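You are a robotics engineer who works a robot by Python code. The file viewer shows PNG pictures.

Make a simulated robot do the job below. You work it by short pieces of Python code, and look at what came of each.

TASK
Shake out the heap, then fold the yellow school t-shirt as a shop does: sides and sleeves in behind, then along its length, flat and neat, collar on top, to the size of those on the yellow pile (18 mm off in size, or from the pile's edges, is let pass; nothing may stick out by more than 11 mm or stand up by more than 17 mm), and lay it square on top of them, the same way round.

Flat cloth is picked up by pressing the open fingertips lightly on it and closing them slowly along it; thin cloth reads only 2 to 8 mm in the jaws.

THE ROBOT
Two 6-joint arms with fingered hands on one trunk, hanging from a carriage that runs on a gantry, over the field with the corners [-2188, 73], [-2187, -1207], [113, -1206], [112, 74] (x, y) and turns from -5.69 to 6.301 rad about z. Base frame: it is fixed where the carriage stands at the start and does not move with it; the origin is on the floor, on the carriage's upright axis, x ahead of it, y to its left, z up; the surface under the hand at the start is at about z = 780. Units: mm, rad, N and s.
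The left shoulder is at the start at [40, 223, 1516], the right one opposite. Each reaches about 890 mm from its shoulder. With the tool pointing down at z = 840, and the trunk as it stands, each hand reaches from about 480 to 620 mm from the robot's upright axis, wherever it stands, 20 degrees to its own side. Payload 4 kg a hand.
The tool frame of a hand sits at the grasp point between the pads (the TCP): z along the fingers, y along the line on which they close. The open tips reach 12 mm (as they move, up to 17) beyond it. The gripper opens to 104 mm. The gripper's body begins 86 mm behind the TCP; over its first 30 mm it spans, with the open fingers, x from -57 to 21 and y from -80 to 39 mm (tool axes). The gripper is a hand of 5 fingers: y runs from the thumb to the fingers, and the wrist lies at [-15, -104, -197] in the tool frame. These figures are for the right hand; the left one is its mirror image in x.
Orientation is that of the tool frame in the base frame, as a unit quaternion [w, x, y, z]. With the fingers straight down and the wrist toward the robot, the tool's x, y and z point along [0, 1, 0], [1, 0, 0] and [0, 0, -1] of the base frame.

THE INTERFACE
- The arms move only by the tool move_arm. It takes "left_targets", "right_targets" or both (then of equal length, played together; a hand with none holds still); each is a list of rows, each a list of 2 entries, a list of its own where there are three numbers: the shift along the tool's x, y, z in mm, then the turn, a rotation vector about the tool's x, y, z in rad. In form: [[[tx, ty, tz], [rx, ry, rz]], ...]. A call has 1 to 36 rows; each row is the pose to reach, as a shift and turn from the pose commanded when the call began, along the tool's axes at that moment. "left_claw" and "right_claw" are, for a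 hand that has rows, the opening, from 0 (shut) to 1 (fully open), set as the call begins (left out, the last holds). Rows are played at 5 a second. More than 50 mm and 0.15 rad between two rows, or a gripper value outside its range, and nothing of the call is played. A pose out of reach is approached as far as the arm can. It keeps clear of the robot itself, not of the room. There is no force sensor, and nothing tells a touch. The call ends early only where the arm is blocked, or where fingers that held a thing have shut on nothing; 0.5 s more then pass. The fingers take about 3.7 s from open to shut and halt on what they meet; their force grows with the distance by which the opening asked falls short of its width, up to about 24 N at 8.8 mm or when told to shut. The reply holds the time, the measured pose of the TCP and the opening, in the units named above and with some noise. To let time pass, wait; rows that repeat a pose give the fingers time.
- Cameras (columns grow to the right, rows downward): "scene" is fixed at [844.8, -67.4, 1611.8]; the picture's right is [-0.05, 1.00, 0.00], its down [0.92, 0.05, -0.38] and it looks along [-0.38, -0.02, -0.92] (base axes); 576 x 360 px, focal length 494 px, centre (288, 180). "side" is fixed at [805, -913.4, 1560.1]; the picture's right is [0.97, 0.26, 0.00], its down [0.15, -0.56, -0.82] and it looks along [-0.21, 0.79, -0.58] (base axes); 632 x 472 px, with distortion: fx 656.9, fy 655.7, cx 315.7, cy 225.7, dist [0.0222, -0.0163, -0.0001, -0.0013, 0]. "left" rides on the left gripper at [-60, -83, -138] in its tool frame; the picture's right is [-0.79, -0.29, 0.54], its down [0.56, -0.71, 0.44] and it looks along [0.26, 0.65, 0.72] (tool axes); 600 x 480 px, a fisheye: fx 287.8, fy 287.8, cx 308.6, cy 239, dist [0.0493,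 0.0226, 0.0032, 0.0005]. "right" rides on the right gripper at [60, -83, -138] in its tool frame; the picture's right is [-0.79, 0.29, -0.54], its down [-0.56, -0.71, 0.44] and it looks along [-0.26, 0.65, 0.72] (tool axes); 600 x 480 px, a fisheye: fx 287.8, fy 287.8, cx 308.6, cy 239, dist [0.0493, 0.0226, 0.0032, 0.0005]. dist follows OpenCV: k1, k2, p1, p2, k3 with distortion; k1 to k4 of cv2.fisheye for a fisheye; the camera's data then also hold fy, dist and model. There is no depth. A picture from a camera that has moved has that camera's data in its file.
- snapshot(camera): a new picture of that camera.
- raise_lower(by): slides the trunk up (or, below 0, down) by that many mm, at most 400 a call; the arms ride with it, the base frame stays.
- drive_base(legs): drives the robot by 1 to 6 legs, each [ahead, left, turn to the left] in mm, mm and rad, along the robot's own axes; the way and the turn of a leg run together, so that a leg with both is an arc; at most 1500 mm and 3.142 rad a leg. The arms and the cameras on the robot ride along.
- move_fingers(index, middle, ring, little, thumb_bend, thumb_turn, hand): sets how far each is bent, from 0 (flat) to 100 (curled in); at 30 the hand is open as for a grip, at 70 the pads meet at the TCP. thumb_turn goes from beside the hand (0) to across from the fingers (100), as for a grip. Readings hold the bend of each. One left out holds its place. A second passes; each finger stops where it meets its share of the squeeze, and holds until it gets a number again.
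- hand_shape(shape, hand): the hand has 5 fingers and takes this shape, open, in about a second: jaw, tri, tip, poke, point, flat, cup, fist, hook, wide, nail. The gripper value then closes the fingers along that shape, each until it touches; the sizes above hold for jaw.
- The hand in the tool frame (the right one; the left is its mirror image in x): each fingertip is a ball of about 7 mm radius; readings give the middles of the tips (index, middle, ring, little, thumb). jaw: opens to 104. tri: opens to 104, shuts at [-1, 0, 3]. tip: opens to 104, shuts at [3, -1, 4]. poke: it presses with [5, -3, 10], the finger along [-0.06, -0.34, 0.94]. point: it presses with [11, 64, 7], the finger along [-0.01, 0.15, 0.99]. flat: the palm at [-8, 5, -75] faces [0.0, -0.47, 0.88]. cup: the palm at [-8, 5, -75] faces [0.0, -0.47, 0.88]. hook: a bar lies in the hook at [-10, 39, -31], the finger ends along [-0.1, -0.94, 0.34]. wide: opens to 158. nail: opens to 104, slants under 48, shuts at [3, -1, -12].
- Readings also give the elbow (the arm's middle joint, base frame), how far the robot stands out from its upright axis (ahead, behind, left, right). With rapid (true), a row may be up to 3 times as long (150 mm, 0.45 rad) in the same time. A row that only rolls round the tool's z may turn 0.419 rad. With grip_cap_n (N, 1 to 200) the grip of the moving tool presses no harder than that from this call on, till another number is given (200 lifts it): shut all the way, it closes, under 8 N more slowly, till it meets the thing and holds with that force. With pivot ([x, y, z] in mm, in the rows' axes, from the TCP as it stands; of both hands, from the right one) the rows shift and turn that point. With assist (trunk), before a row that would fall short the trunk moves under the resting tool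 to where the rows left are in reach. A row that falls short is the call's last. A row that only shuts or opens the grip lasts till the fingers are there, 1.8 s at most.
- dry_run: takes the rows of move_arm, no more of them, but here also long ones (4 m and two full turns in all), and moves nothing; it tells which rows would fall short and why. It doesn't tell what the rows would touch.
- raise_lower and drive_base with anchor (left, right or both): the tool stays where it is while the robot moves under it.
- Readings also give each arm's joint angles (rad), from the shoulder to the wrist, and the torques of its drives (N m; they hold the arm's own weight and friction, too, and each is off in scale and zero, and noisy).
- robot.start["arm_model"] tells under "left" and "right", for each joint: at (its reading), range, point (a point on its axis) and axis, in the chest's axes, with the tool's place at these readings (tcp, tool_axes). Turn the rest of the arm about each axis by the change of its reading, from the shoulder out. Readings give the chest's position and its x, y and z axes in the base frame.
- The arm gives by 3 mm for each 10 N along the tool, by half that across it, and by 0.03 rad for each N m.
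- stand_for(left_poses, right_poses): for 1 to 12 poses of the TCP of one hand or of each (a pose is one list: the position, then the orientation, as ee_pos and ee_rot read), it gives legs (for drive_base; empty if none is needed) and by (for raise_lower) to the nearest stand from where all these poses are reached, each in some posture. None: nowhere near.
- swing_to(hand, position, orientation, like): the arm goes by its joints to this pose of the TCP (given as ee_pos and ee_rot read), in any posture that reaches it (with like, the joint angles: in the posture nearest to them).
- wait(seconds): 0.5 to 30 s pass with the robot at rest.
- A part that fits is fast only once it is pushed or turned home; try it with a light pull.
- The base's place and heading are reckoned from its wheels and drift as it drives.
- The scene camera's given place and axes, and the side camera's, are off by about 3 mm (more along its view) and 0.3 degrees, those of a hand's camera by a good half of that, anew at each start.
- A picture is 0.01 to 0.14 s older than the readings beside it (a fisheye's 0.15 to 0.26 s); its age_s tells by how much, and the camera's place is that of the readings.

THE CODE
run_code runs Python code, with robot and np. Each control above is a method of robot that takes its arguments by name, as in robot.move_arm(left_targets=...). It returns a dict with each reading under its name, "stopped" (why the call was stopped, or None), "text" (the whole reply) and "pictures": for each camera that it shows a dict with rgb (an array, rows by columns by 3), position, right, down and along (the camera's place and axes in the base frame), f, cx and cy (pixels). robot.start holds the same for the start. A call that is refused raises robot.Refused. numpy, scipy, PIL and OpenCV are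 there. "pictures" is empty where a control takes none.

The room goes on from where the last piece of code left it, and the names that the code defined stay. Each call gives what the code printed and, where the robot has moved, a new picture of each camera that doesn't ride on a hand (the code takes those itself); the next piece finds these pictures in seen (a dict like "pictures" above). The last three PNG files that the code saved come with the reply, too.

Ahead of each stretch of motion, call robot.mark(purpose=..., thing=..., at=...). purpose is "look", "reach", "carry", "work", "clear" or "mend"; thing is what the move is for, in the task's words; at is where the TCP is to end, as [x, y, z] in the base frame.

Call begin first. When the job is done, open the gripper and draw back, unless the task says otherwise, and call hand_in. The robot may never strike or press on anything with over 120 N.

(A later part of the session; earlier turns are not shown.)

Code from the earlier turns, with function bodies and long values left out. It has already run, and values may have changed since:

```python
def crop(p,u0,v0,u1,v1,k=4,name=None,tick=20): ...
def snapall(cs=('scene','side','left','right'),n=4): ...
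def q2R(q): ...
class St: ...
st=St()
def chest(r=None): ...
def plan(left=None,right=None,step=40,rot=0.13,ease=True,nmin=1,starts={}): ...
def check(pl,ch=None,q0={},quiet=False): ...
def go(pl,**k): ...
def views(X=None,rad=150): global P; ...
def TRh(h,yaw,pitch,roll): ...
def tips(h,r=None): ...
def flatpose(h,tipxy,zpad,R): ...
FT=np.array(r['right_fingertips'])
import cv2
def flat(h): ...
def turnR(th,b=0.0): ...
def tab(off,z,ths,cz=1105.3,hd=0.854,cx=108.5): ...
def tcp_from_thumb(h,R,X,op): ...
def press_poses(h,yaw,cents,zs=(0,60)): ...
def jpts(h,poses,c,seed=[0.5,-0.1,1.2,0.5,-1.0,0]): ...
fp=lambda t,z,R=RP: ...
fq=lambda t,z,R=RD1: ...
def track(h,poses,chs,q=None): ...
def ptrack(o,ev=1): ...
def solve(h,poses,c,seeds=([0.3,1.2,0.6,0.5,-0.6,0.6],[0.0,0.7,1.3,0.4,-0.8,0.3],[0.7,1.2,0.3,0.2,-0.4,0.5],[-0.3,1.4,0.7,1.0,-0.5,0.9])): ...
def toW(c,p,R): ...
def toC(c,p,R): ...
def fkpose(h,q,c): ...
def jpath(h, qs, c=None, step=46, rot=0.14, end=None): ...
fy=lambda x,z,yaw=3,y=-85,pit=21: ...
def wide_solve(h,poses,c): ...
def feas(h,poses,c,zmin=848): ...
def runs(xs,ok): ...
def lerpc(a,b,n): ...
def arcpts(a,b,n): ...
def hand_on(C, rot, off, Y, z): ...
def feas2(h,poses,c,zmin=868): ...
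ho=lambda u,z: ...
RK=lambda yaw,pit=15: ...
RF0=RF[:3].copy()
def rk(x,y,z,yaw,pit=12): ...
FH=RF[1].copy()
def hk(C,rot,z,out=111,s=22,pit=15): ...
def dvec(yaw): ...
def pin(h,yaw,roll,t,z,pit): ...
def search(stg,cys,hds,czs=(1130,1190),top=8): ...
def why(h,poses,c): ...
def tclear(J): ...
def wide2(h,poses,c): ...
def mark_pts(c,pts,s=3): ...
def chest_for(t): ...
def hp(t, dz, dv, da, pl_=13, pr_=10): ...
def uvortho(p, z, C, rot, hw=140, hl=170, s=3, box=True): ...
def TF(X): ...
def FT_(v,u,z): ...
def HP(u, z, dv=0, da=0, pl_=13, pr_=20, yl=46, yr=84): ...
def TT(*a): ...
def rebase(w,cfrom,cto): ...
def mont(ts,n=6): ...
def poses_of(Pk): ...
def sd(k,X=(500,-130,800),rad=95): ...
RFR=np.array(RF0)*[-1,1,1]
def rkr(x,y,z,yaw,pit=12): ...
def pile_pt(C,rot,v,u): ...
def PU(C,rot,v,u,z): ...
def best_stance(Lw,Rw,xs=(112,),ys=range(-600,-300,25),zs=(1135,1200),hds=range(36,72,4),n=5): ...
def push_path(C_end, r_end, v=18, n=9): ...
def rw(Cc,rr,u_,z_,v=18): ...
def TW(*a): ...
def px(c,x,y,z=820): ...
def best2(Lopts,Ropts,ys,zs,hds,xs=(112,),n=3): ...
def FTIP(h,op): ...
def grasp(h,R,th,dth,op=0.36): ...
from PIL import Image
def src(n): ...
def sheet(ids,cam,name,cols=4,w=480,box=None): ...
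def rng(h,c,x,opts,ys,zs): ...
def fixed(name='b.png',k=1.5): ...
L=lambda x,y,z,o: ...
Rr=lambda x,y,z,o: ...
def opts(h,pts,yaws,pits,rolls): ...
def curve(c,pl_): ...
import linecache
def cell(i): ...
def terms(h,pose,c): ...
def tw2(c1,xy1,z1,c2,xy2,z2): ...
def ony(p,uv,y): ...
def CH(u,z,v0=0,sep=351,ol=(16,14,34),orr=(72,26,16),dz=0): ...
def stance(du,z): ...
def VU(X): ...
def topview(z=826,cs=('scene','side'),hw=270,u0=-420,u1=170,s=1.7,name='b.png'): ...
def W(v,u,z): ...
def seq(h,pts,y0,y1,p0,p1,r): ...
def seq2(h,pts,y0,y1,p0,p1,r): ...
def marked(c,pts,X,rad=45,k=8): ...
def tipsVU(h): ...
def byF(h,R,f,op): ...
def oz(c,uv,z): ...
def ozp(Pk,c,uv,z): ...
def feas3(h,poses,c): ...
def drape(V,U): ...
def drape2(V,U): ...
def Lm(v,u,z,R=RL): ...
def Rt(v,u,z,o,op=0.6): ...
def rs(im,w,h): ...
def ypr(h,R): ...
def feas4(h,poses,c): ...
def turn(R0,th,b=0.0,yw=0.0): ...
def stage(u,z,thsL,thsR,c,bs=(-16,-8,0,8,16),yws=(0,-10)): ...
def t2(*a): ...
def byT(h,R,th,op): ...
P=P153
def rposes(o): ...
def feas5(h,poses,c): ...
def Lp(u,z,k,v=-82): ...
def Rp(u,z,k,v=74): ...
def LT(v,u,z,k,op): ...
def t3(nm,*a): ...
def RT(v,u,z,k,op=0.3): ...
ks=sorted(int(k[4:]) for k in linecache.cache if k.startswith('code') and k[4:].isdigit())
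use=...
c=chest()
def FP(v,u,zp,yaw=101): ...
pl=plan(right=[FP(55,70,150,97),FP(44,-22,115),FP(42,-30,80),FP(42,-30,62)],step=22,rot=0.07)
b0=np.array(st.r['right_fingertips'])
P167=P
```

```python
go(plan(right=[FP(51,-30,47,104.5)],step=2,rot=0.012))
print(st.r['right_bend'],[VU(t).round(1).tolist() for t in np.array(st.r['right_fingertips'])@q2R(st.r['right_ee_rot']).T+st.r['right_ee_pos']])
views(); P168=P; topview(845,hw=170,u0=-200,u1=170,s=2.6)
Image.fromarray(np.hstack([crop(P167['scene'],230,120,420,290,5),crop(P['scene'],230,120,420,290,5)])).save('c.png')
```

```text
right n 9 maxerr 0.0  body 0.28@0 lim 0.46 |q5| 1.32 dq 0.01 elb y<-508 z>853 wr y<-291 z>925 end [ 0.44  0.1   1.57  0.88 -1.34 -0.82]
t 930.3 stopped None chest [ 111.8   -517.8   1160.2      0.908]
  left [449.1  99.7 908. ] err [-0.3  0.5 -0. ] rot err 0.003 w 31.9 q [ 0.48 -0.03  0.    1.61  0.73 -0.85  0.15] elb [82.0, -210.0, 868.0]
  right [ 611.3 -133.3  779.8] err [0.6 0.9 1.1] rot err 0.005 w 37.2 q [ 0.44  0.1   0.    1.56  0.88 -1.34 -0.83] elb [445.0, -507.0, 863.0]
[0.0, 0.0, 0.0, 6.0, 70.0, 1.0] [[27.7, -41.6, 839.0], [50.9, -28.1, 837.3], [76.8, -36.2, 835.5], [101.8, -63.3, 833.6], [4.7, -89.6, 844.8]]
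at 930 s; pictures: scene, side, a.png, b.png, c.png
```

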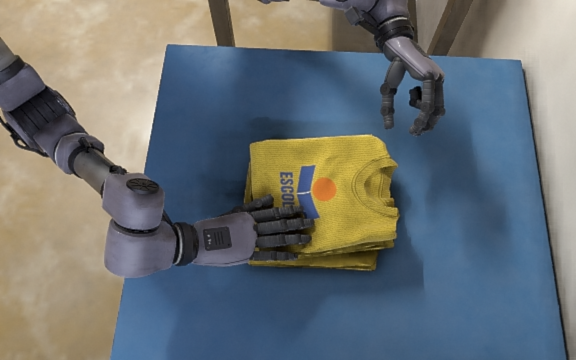

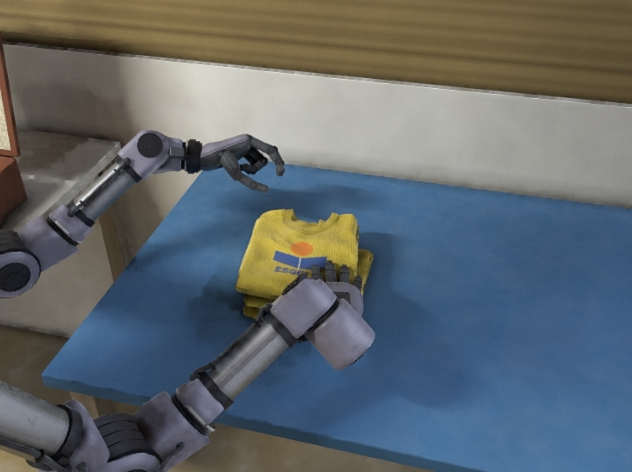

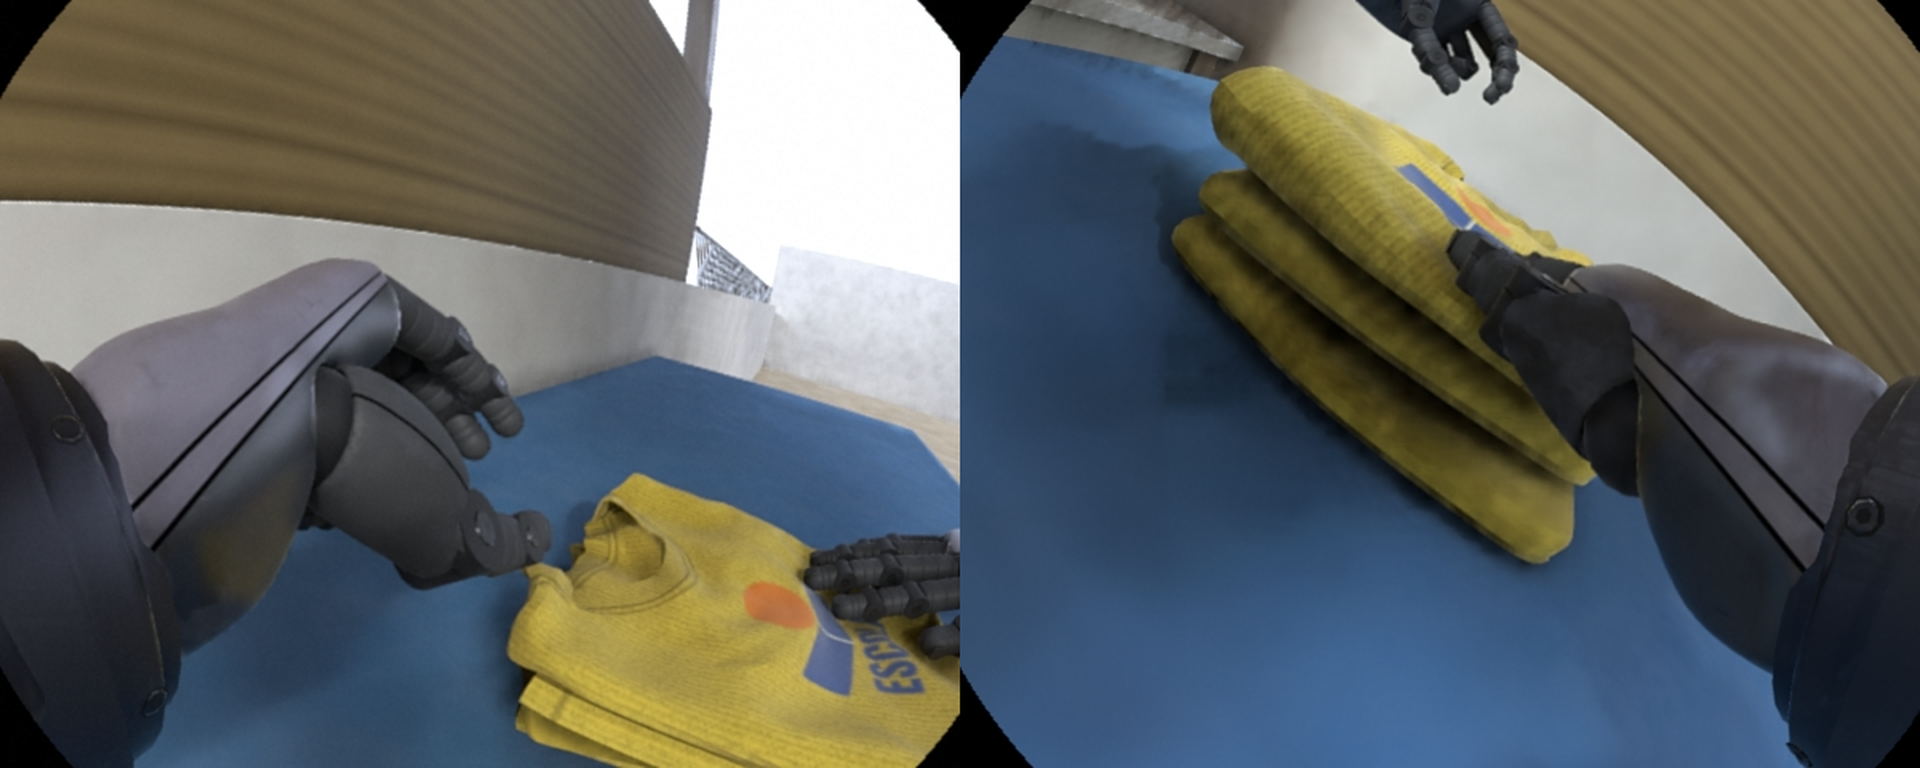

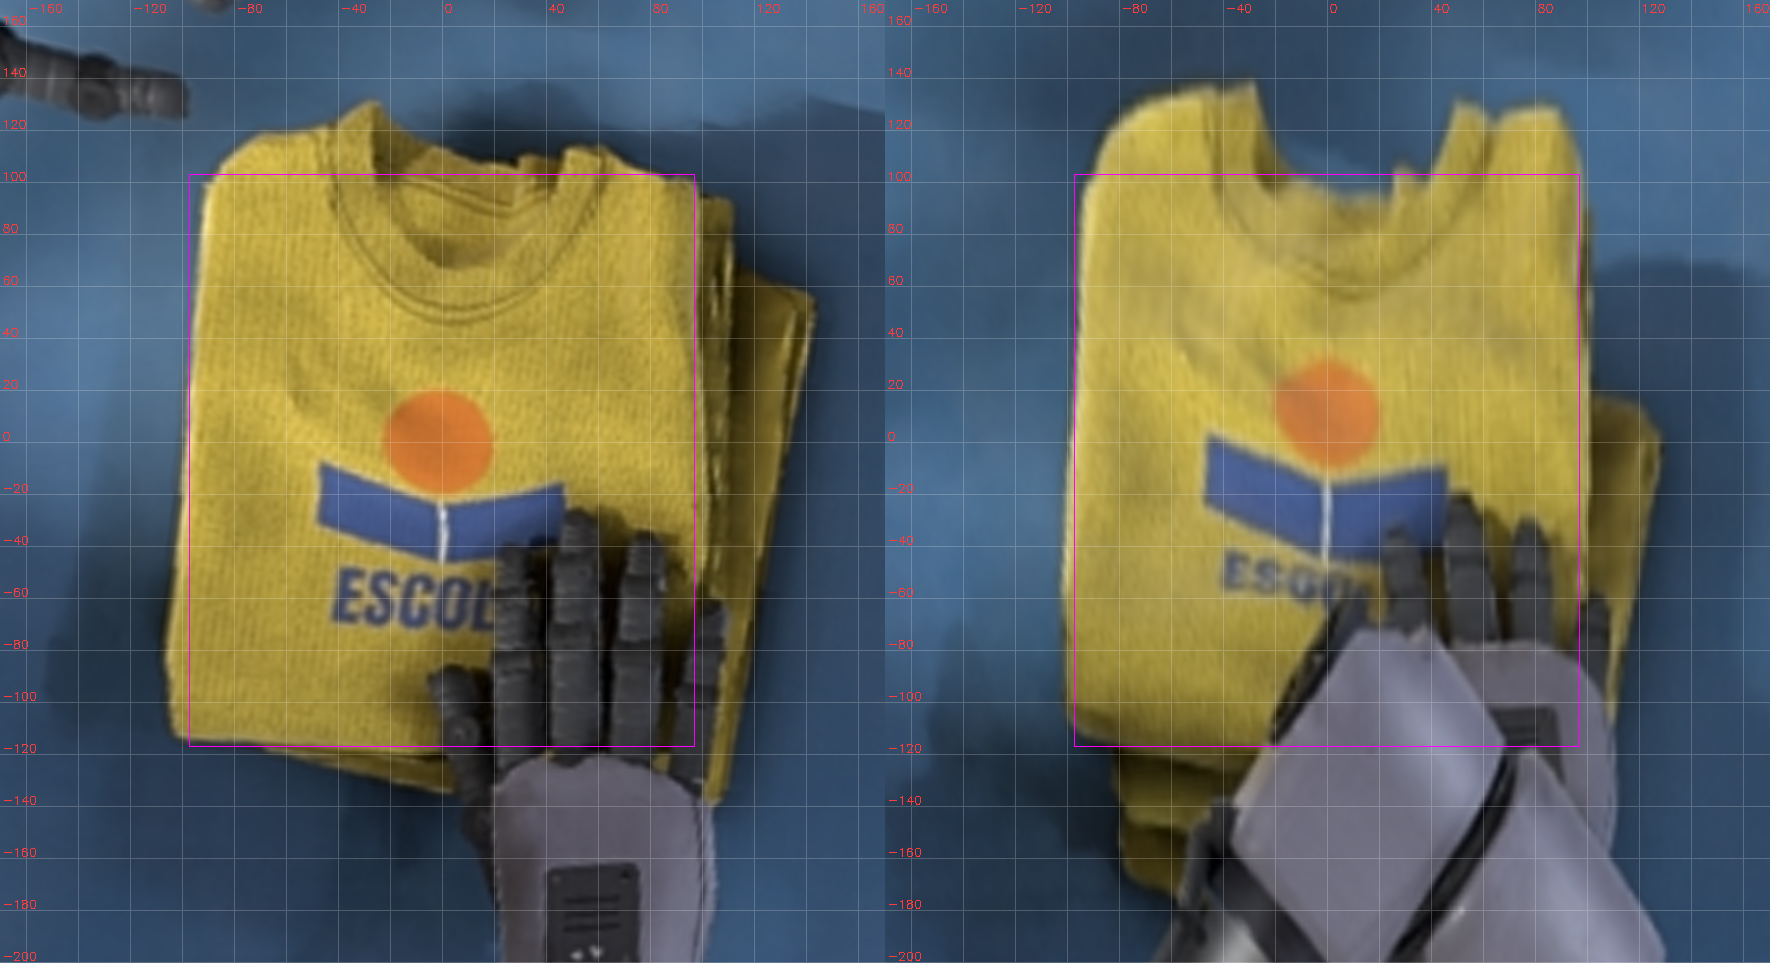

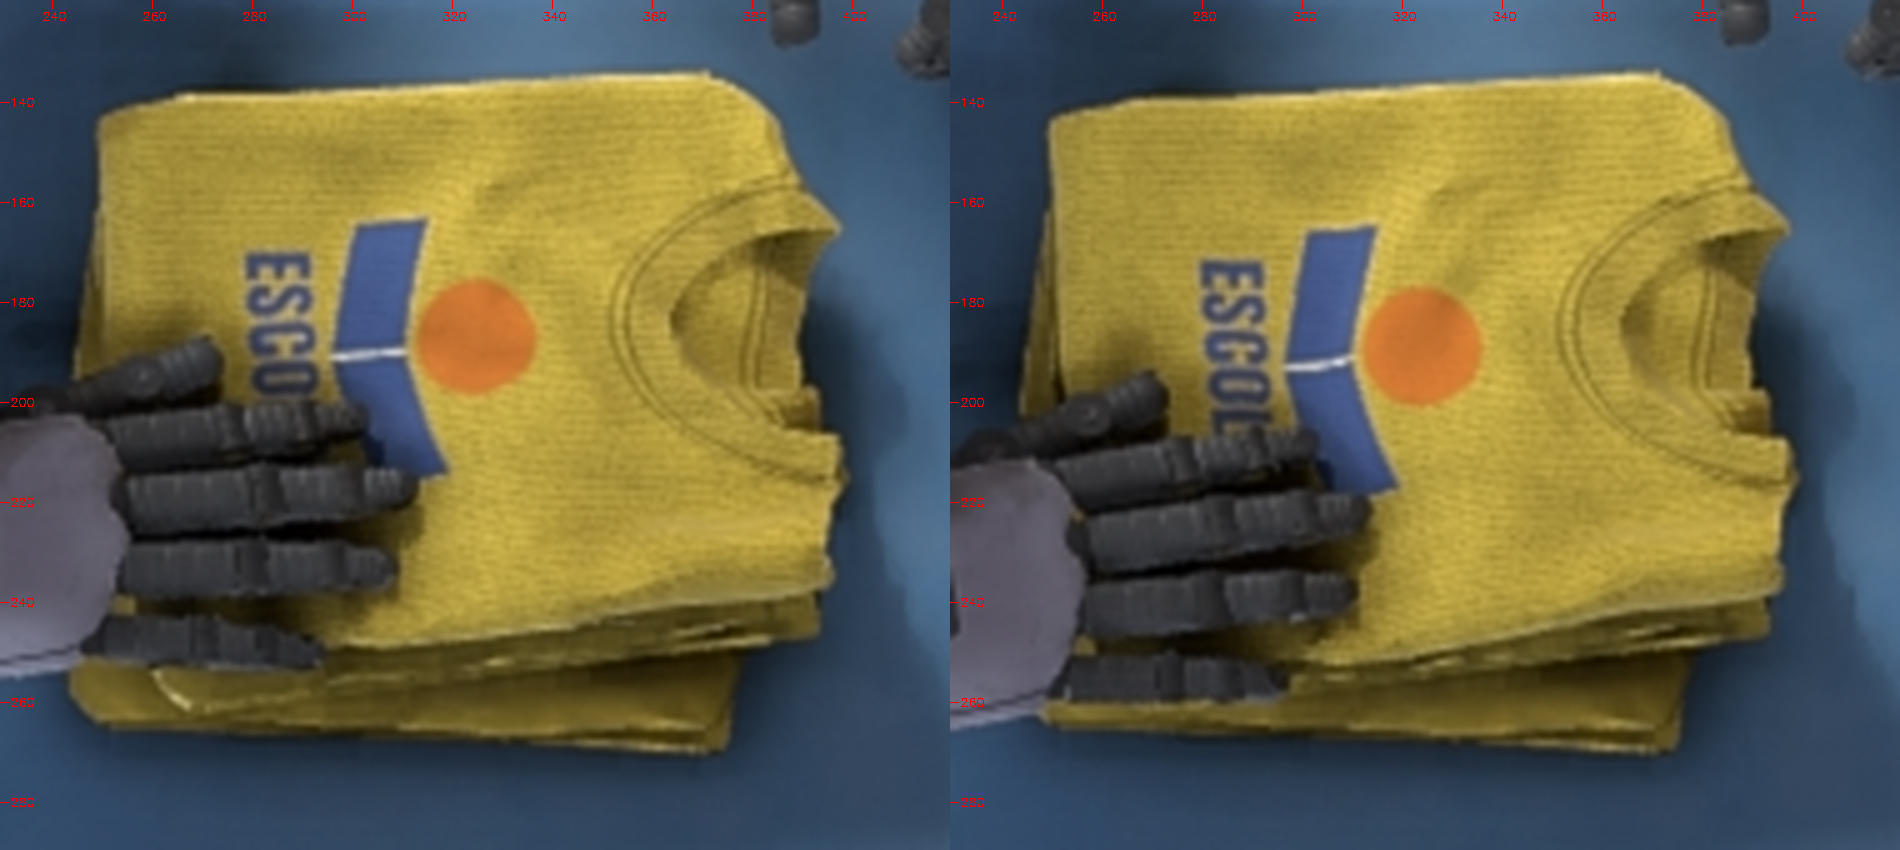

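```python
go(plan(right=[FP(55,-30,47,105.5)],step=2,rot=0.012))
ws=[FP(55,-30,66,105.5),FP(40,-30,88,108),FP(-30,-36,90,115),FP(-52,-40,76,117),FP(-54,-40,60,117),FP(-54,-40,47,117)]
print(feas5('right',ws,chest()).round(2)); print([VU(t).round().tolist() for t in FT@ws[-1][1].T+ws[-1][0]])
pl=plan(right=ws,step=12,rot=0.05)
if check(pl):
    go(pl)
    print(st.r['right_bend'],[VU(t).round(1).tolist() for t in np.array(st.r['right_fingertips'])@q2R(st.r['right_ee_rot']).T+st.r['right_ee_pos']])
views(); P169=P; topview(845,hw=170,u0=-200,u1=170,s=2.6)
```

```text
right n 4 maxerr 0.0  body 0.34@0 lim 0.50 |q5| 1.34 dq 0.01 elb y<-506 z>864 wr y<-289 z>925 end [ 0.46  0.11  1.53  0.91 -1.35 -0.84]
t 932.2 stopped None chest [ 112.    -517.8   1160.2      0.908]
  left [449.4  99.7 908.1] err [-0.   0.5  0.1] rot err 0.005 w 31.9 q [ 0.48 -0.03  0.    1.61  0.73 -0.85  0.15] elb [82.0, -210.0, 868.0]
  right [ 616.7 -132.3  779.6] err [0.5 0.9 0.9] rot err 0.006 w 37.2 q [ 0.46  0.11  0.    1.53  0.91 -1.34 -0.85] elb [452.0, -506.0, 867.0]
[0.51 0.51 0.44 0.43 0.42 0.42]
[[-75.0, -58.0, 836.0], [-54.0, -40.0, 834.0], [-27.0, -44.0, 834.0], [3.0, -61.0, 833.0], [-87.0, -108.0, 845.0]]
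right n 15 maxerr 0.0  body 0.23@14 lim 0.42 |q5| 1.36 dq 0.03 elb y<-501 z>844 wr y<-288 z>925 end [ 0.33  0.02  1.75  0.92 -1.53 -0.89]
right n 15 maxerr 0.0  body 0.23@14 lim 0.42 |q5| 1.36 dq 0.03 elb y<-501 z>844 wr y<-288 z>925 end [ 0.33  0.02  1.75  0.92 -1.53 -0.89]
t 935.7 stopped None chest [ 112.2   -517.9   1160.3      0.908]
  left [449.7  99.6 908.1] err [0.3 0.4 0.1] rot err 0.005 w 31.9 q [ 0.48 -0.03  0.    1.61  0.73 -0.85  0.15] elb [82.0, -210.0, 868.0]
  right [ 529.8 -157.8  780.7] err [0.7 1.3 2. ] rot err 0.007 w 37.2 q [ 0.33  0.02  0.    1.75  0.92 -1.53 -0.89] elb [404.0, -518.0, 845.0]
[0.0, 0.0, 0.0, 6.0, 70.0, 1.0] [[-73.5, -56.0, 840.0], [-53.7, -37.8, 838.3], [-26.6, -41.1, 836.3], [4.9, -60.4, 834.8], [-85.8, -107.7, 845.7]]
at 936 s; pictures: scene, side, a.png, b.png
```

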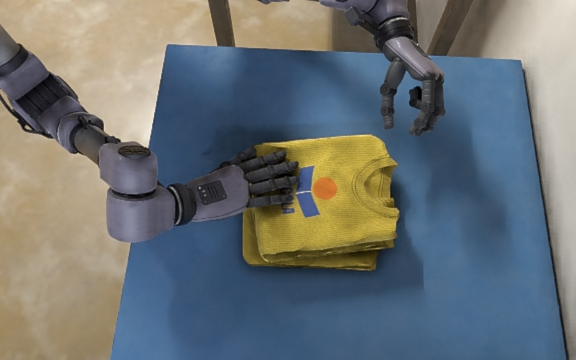

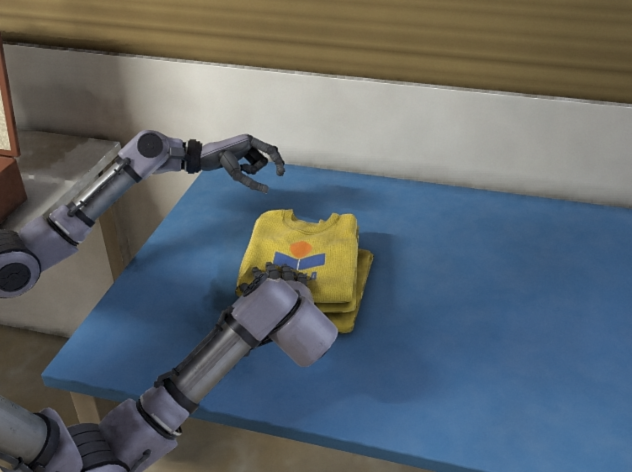

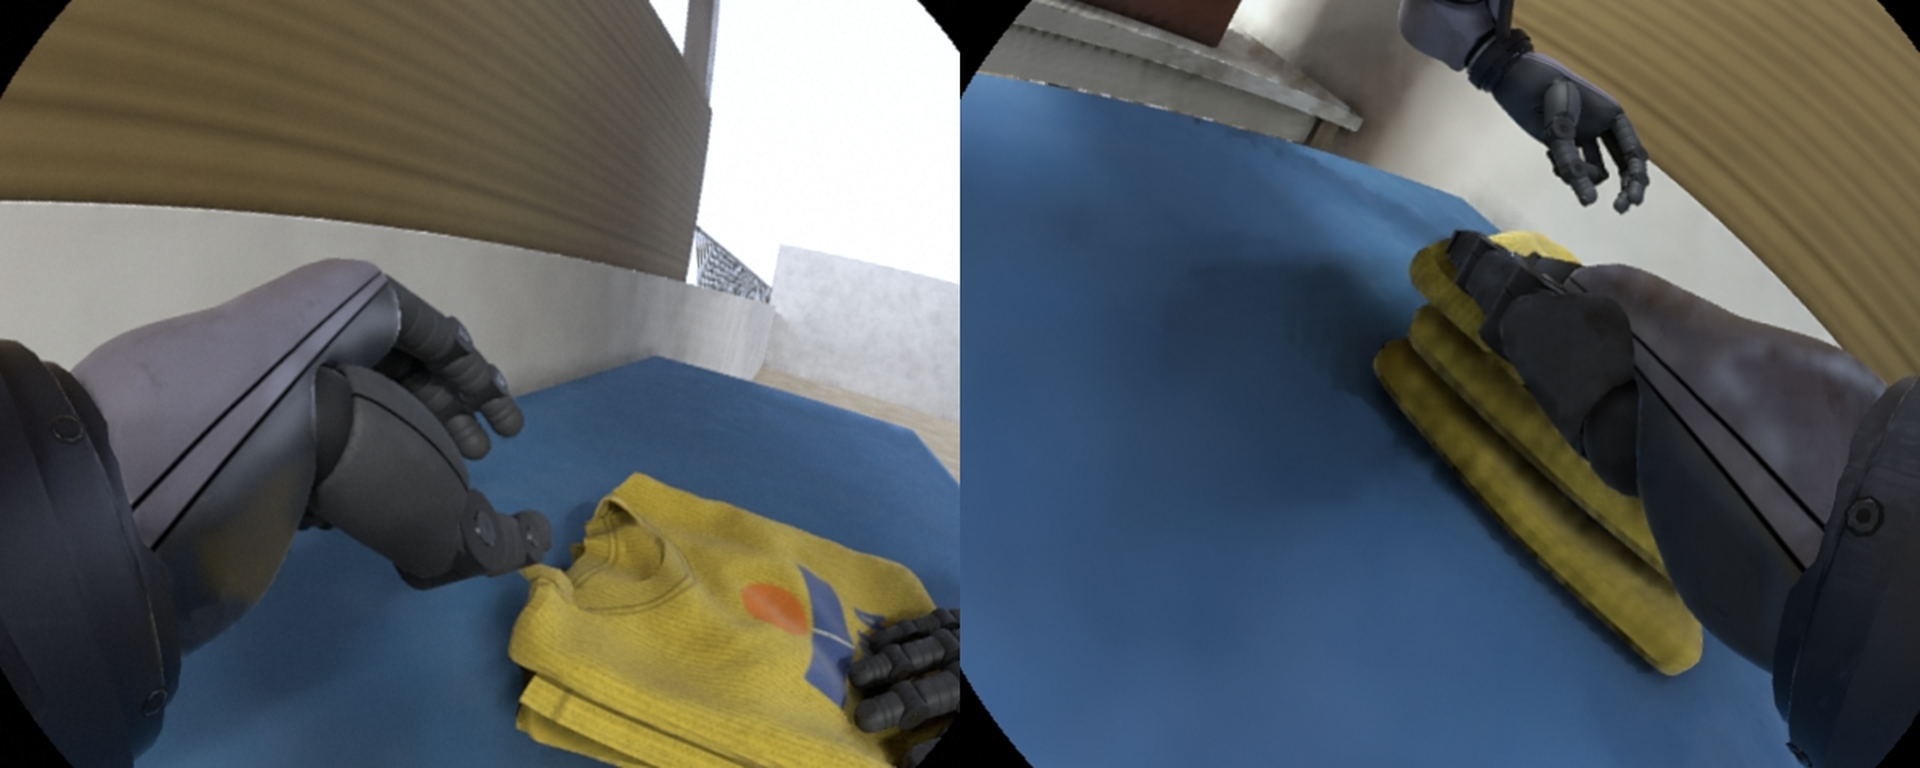

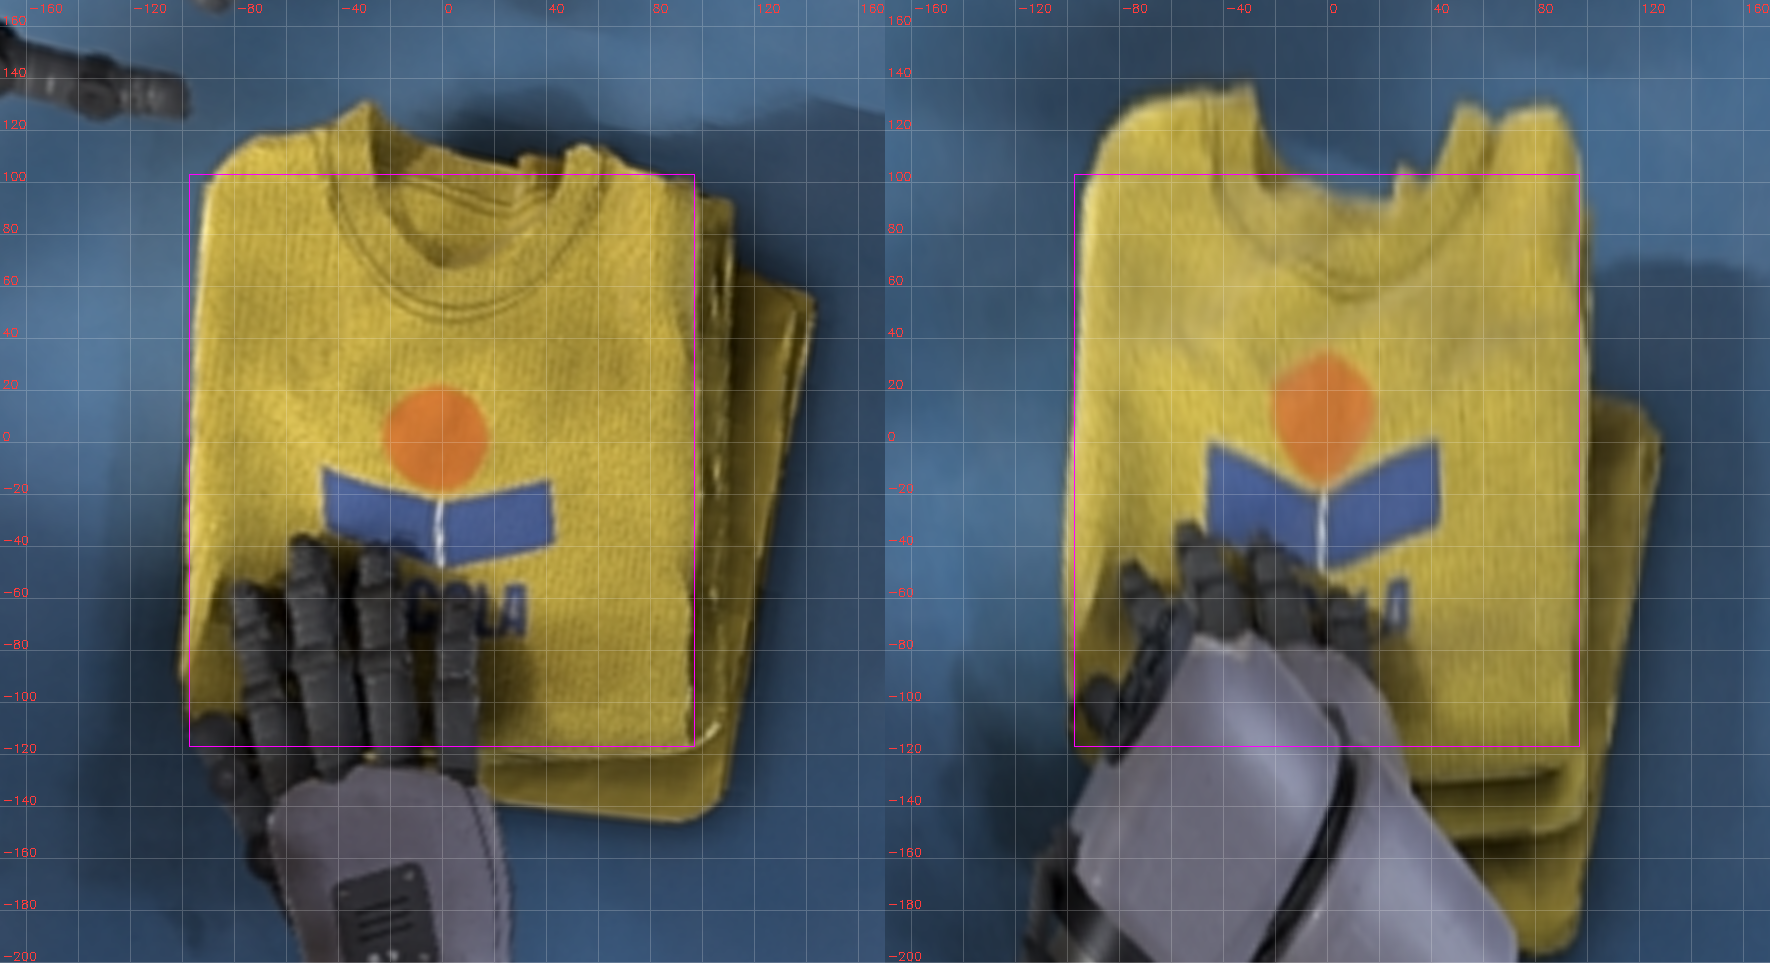

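```python
go(plan(right=[FP(-45,-40,46.5,119)],step=2,rot=0.012))
P170a=snapall(n=1)
robot.mark(purpose='clear',thing='yellow school t-shirt',at=FP(20,-170,130,108)[0].round().tolist())
ws=[FP(-45,-40,62,119),FP(-42,-46,90,118),FP(-15,-85,120,114),FP(50,-140,140,108)]
pl=plan(right=ws,step=16,rot=0.06)
if check(pl): go(pl)
views(); P170=P; topview(845,hw=170,u0=-200,u1=170,s=2.6)
Image.fromarray(np.hstack([crop(P170a['scene'],230,120,420,290,5),crop(P['scene'],230,120,420,290,5)])).save('c.png')
```

```text
right n 8 maxerr 0.0  body 0.23@0 lim 0.43 |q5| 1.53 dq 0.01 elb y<-514 z>845 wr y<-293 z>924 end [ 0.37  0.05  1.68  0.96 -1.54 -0.93]
t 937.7 stopped None chest [ 112.    -517.8   1160.2      0.908]
  left [449.3  99.8 908.1] err [-0.1  0.6  0.1] rot err 0.003 w 31.9 q [ 0.48 -0.03  0.    1.61  0.73 -0.85  0.15] elb [82.0, -210.0, 868.0]
  right [ 540.7 -154.6  779.5] err [-0.2  1.6  1.3] rot err 0.013 w 37.2 q [ 0.37  0.05  0.    1.68  0.97 -1.54 -0.94] elb [421.0, -514.0, 851.0]
right n 13 maxerr 0.0  body 0.27@0 lim 0.40 |q5| 1.42 dq 0.05 elb y<-511 z>852 wr y<-293 z>932 end [ 0.35  0.5   1.91  1.26 -1.42 -0.59]
right n 13 maxerr 0.0  body 0.27@0 lim 0.40 |q5| 1.42 dq 0.05 elb y<-511 z>852 wr y<-293 z>932 end [ 0.35  0.5   1.91  1.26 -1.42 -0.59]
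t 940.9 stopped None chest [ 112.    -517.9   1160.2      0.908]
  left [449.3  99.6 908. ] err [-0.1  0.4 -0. ] rot err 0.003 w 31.9 q [ 0.48 -0.03  0.    1.61  0.73 -0.85  0.15] elb [82.0, -210.0, 868.0]
  right [ 636.7 -240.9  871.9] err [0.4 0.5 0.2] rot err 0.006 w 37.2 q [ 0.35  0.5   0.    1.91  1.27 -1.41 -0.6 ] elb [522.0, -621.0, 886.0]
at 941 s; pictures: scene, side, a.png, b.png, c.png
```

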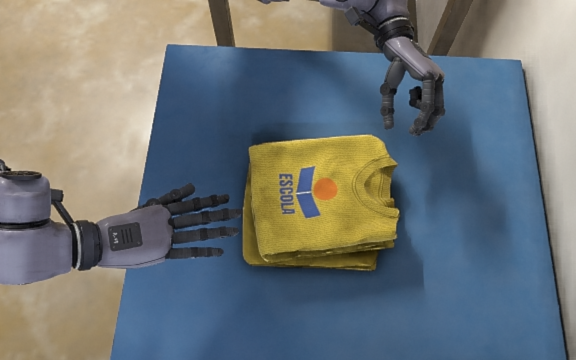

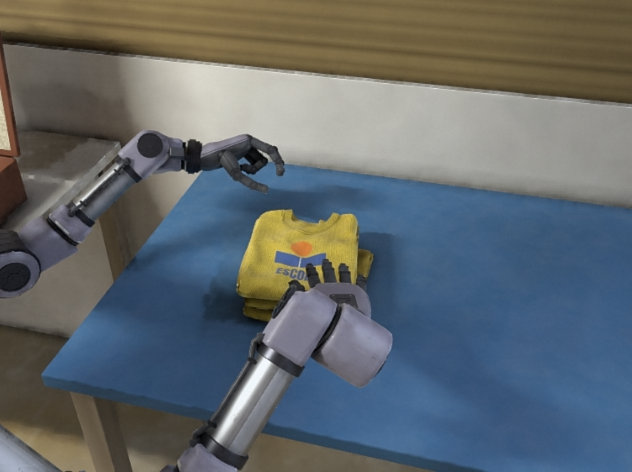

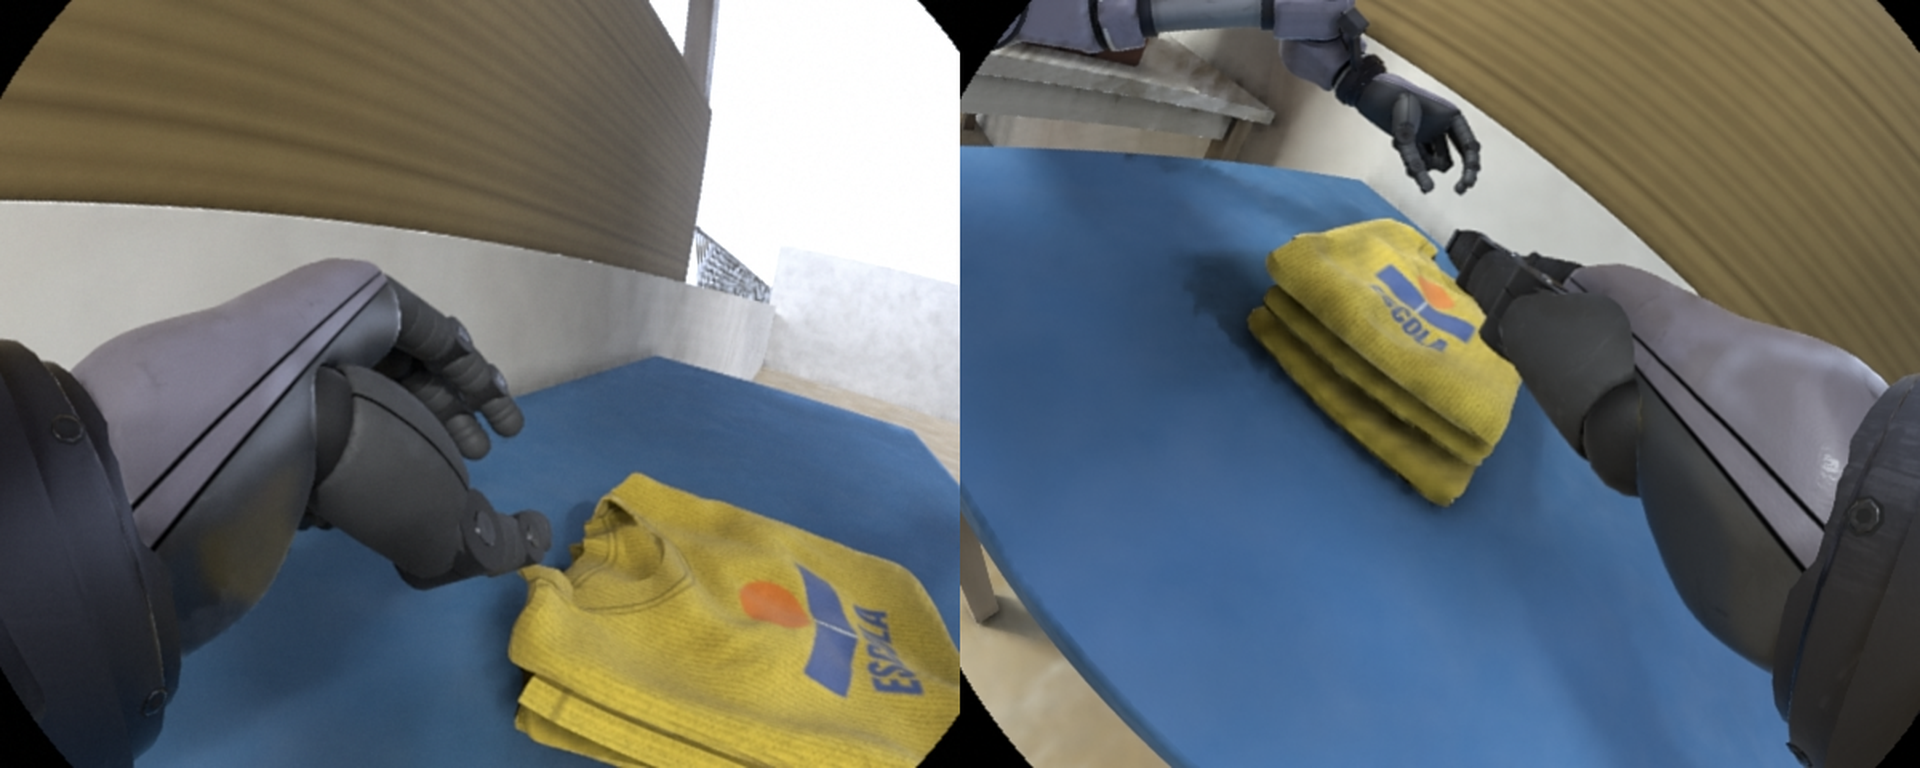

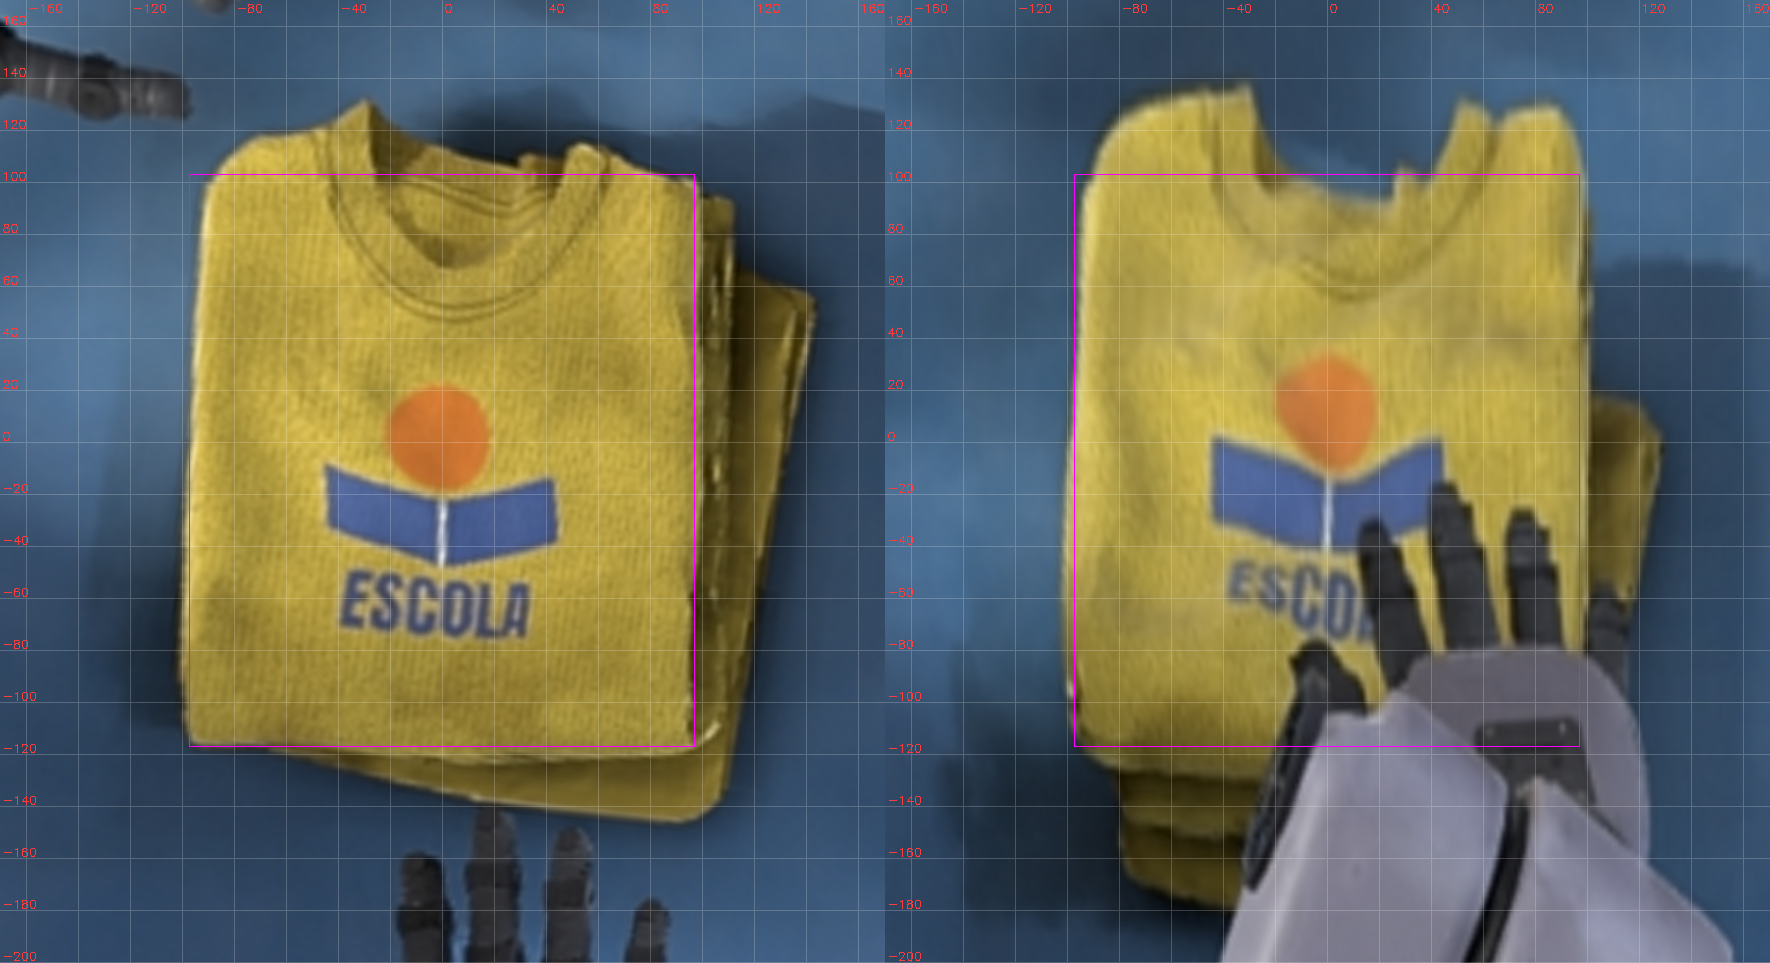

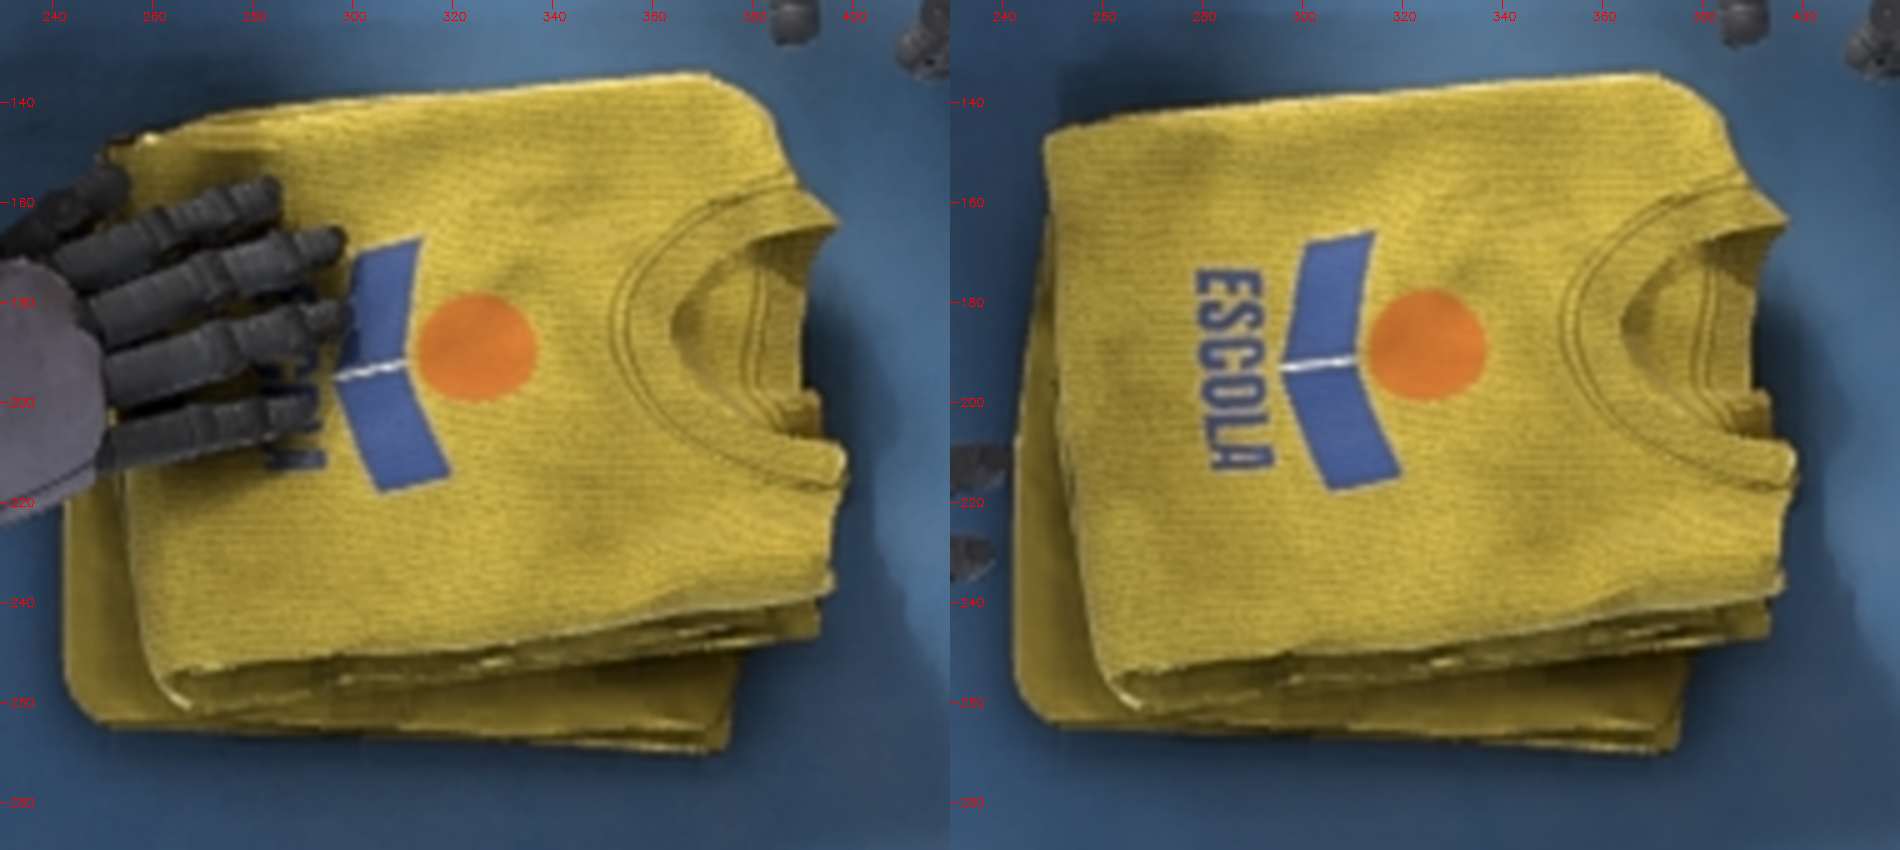

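```python
import time
views(); P171=P
topview(z=826,hw=200,u0=-200,u1=180,s=2.3)
Image.fromarray(np.hstack([cv2.resize(P['scene']['rgb'],(922,576),interpolation=cv2.INTER_CUBIC),cv2.resize(P['side']['rgb'],(771,576),interpolation=cv2.INTER_CUBIC)])).save('c.png')
print(chest()); print(tips('left').round(),tips('right').round())
```

```text
(112.0, -517.9, 1160.2, 0.9077534061937634)
[[465. 112. 922.]
 [459. 124. 910.]
 [441.  81. 895.]] [[ 599. -169.  929.]
 [ 618. -150.  928.]
 [ 588. -220.  937.]]
at 941 s; pictures: a.png, b.png, c.png
```

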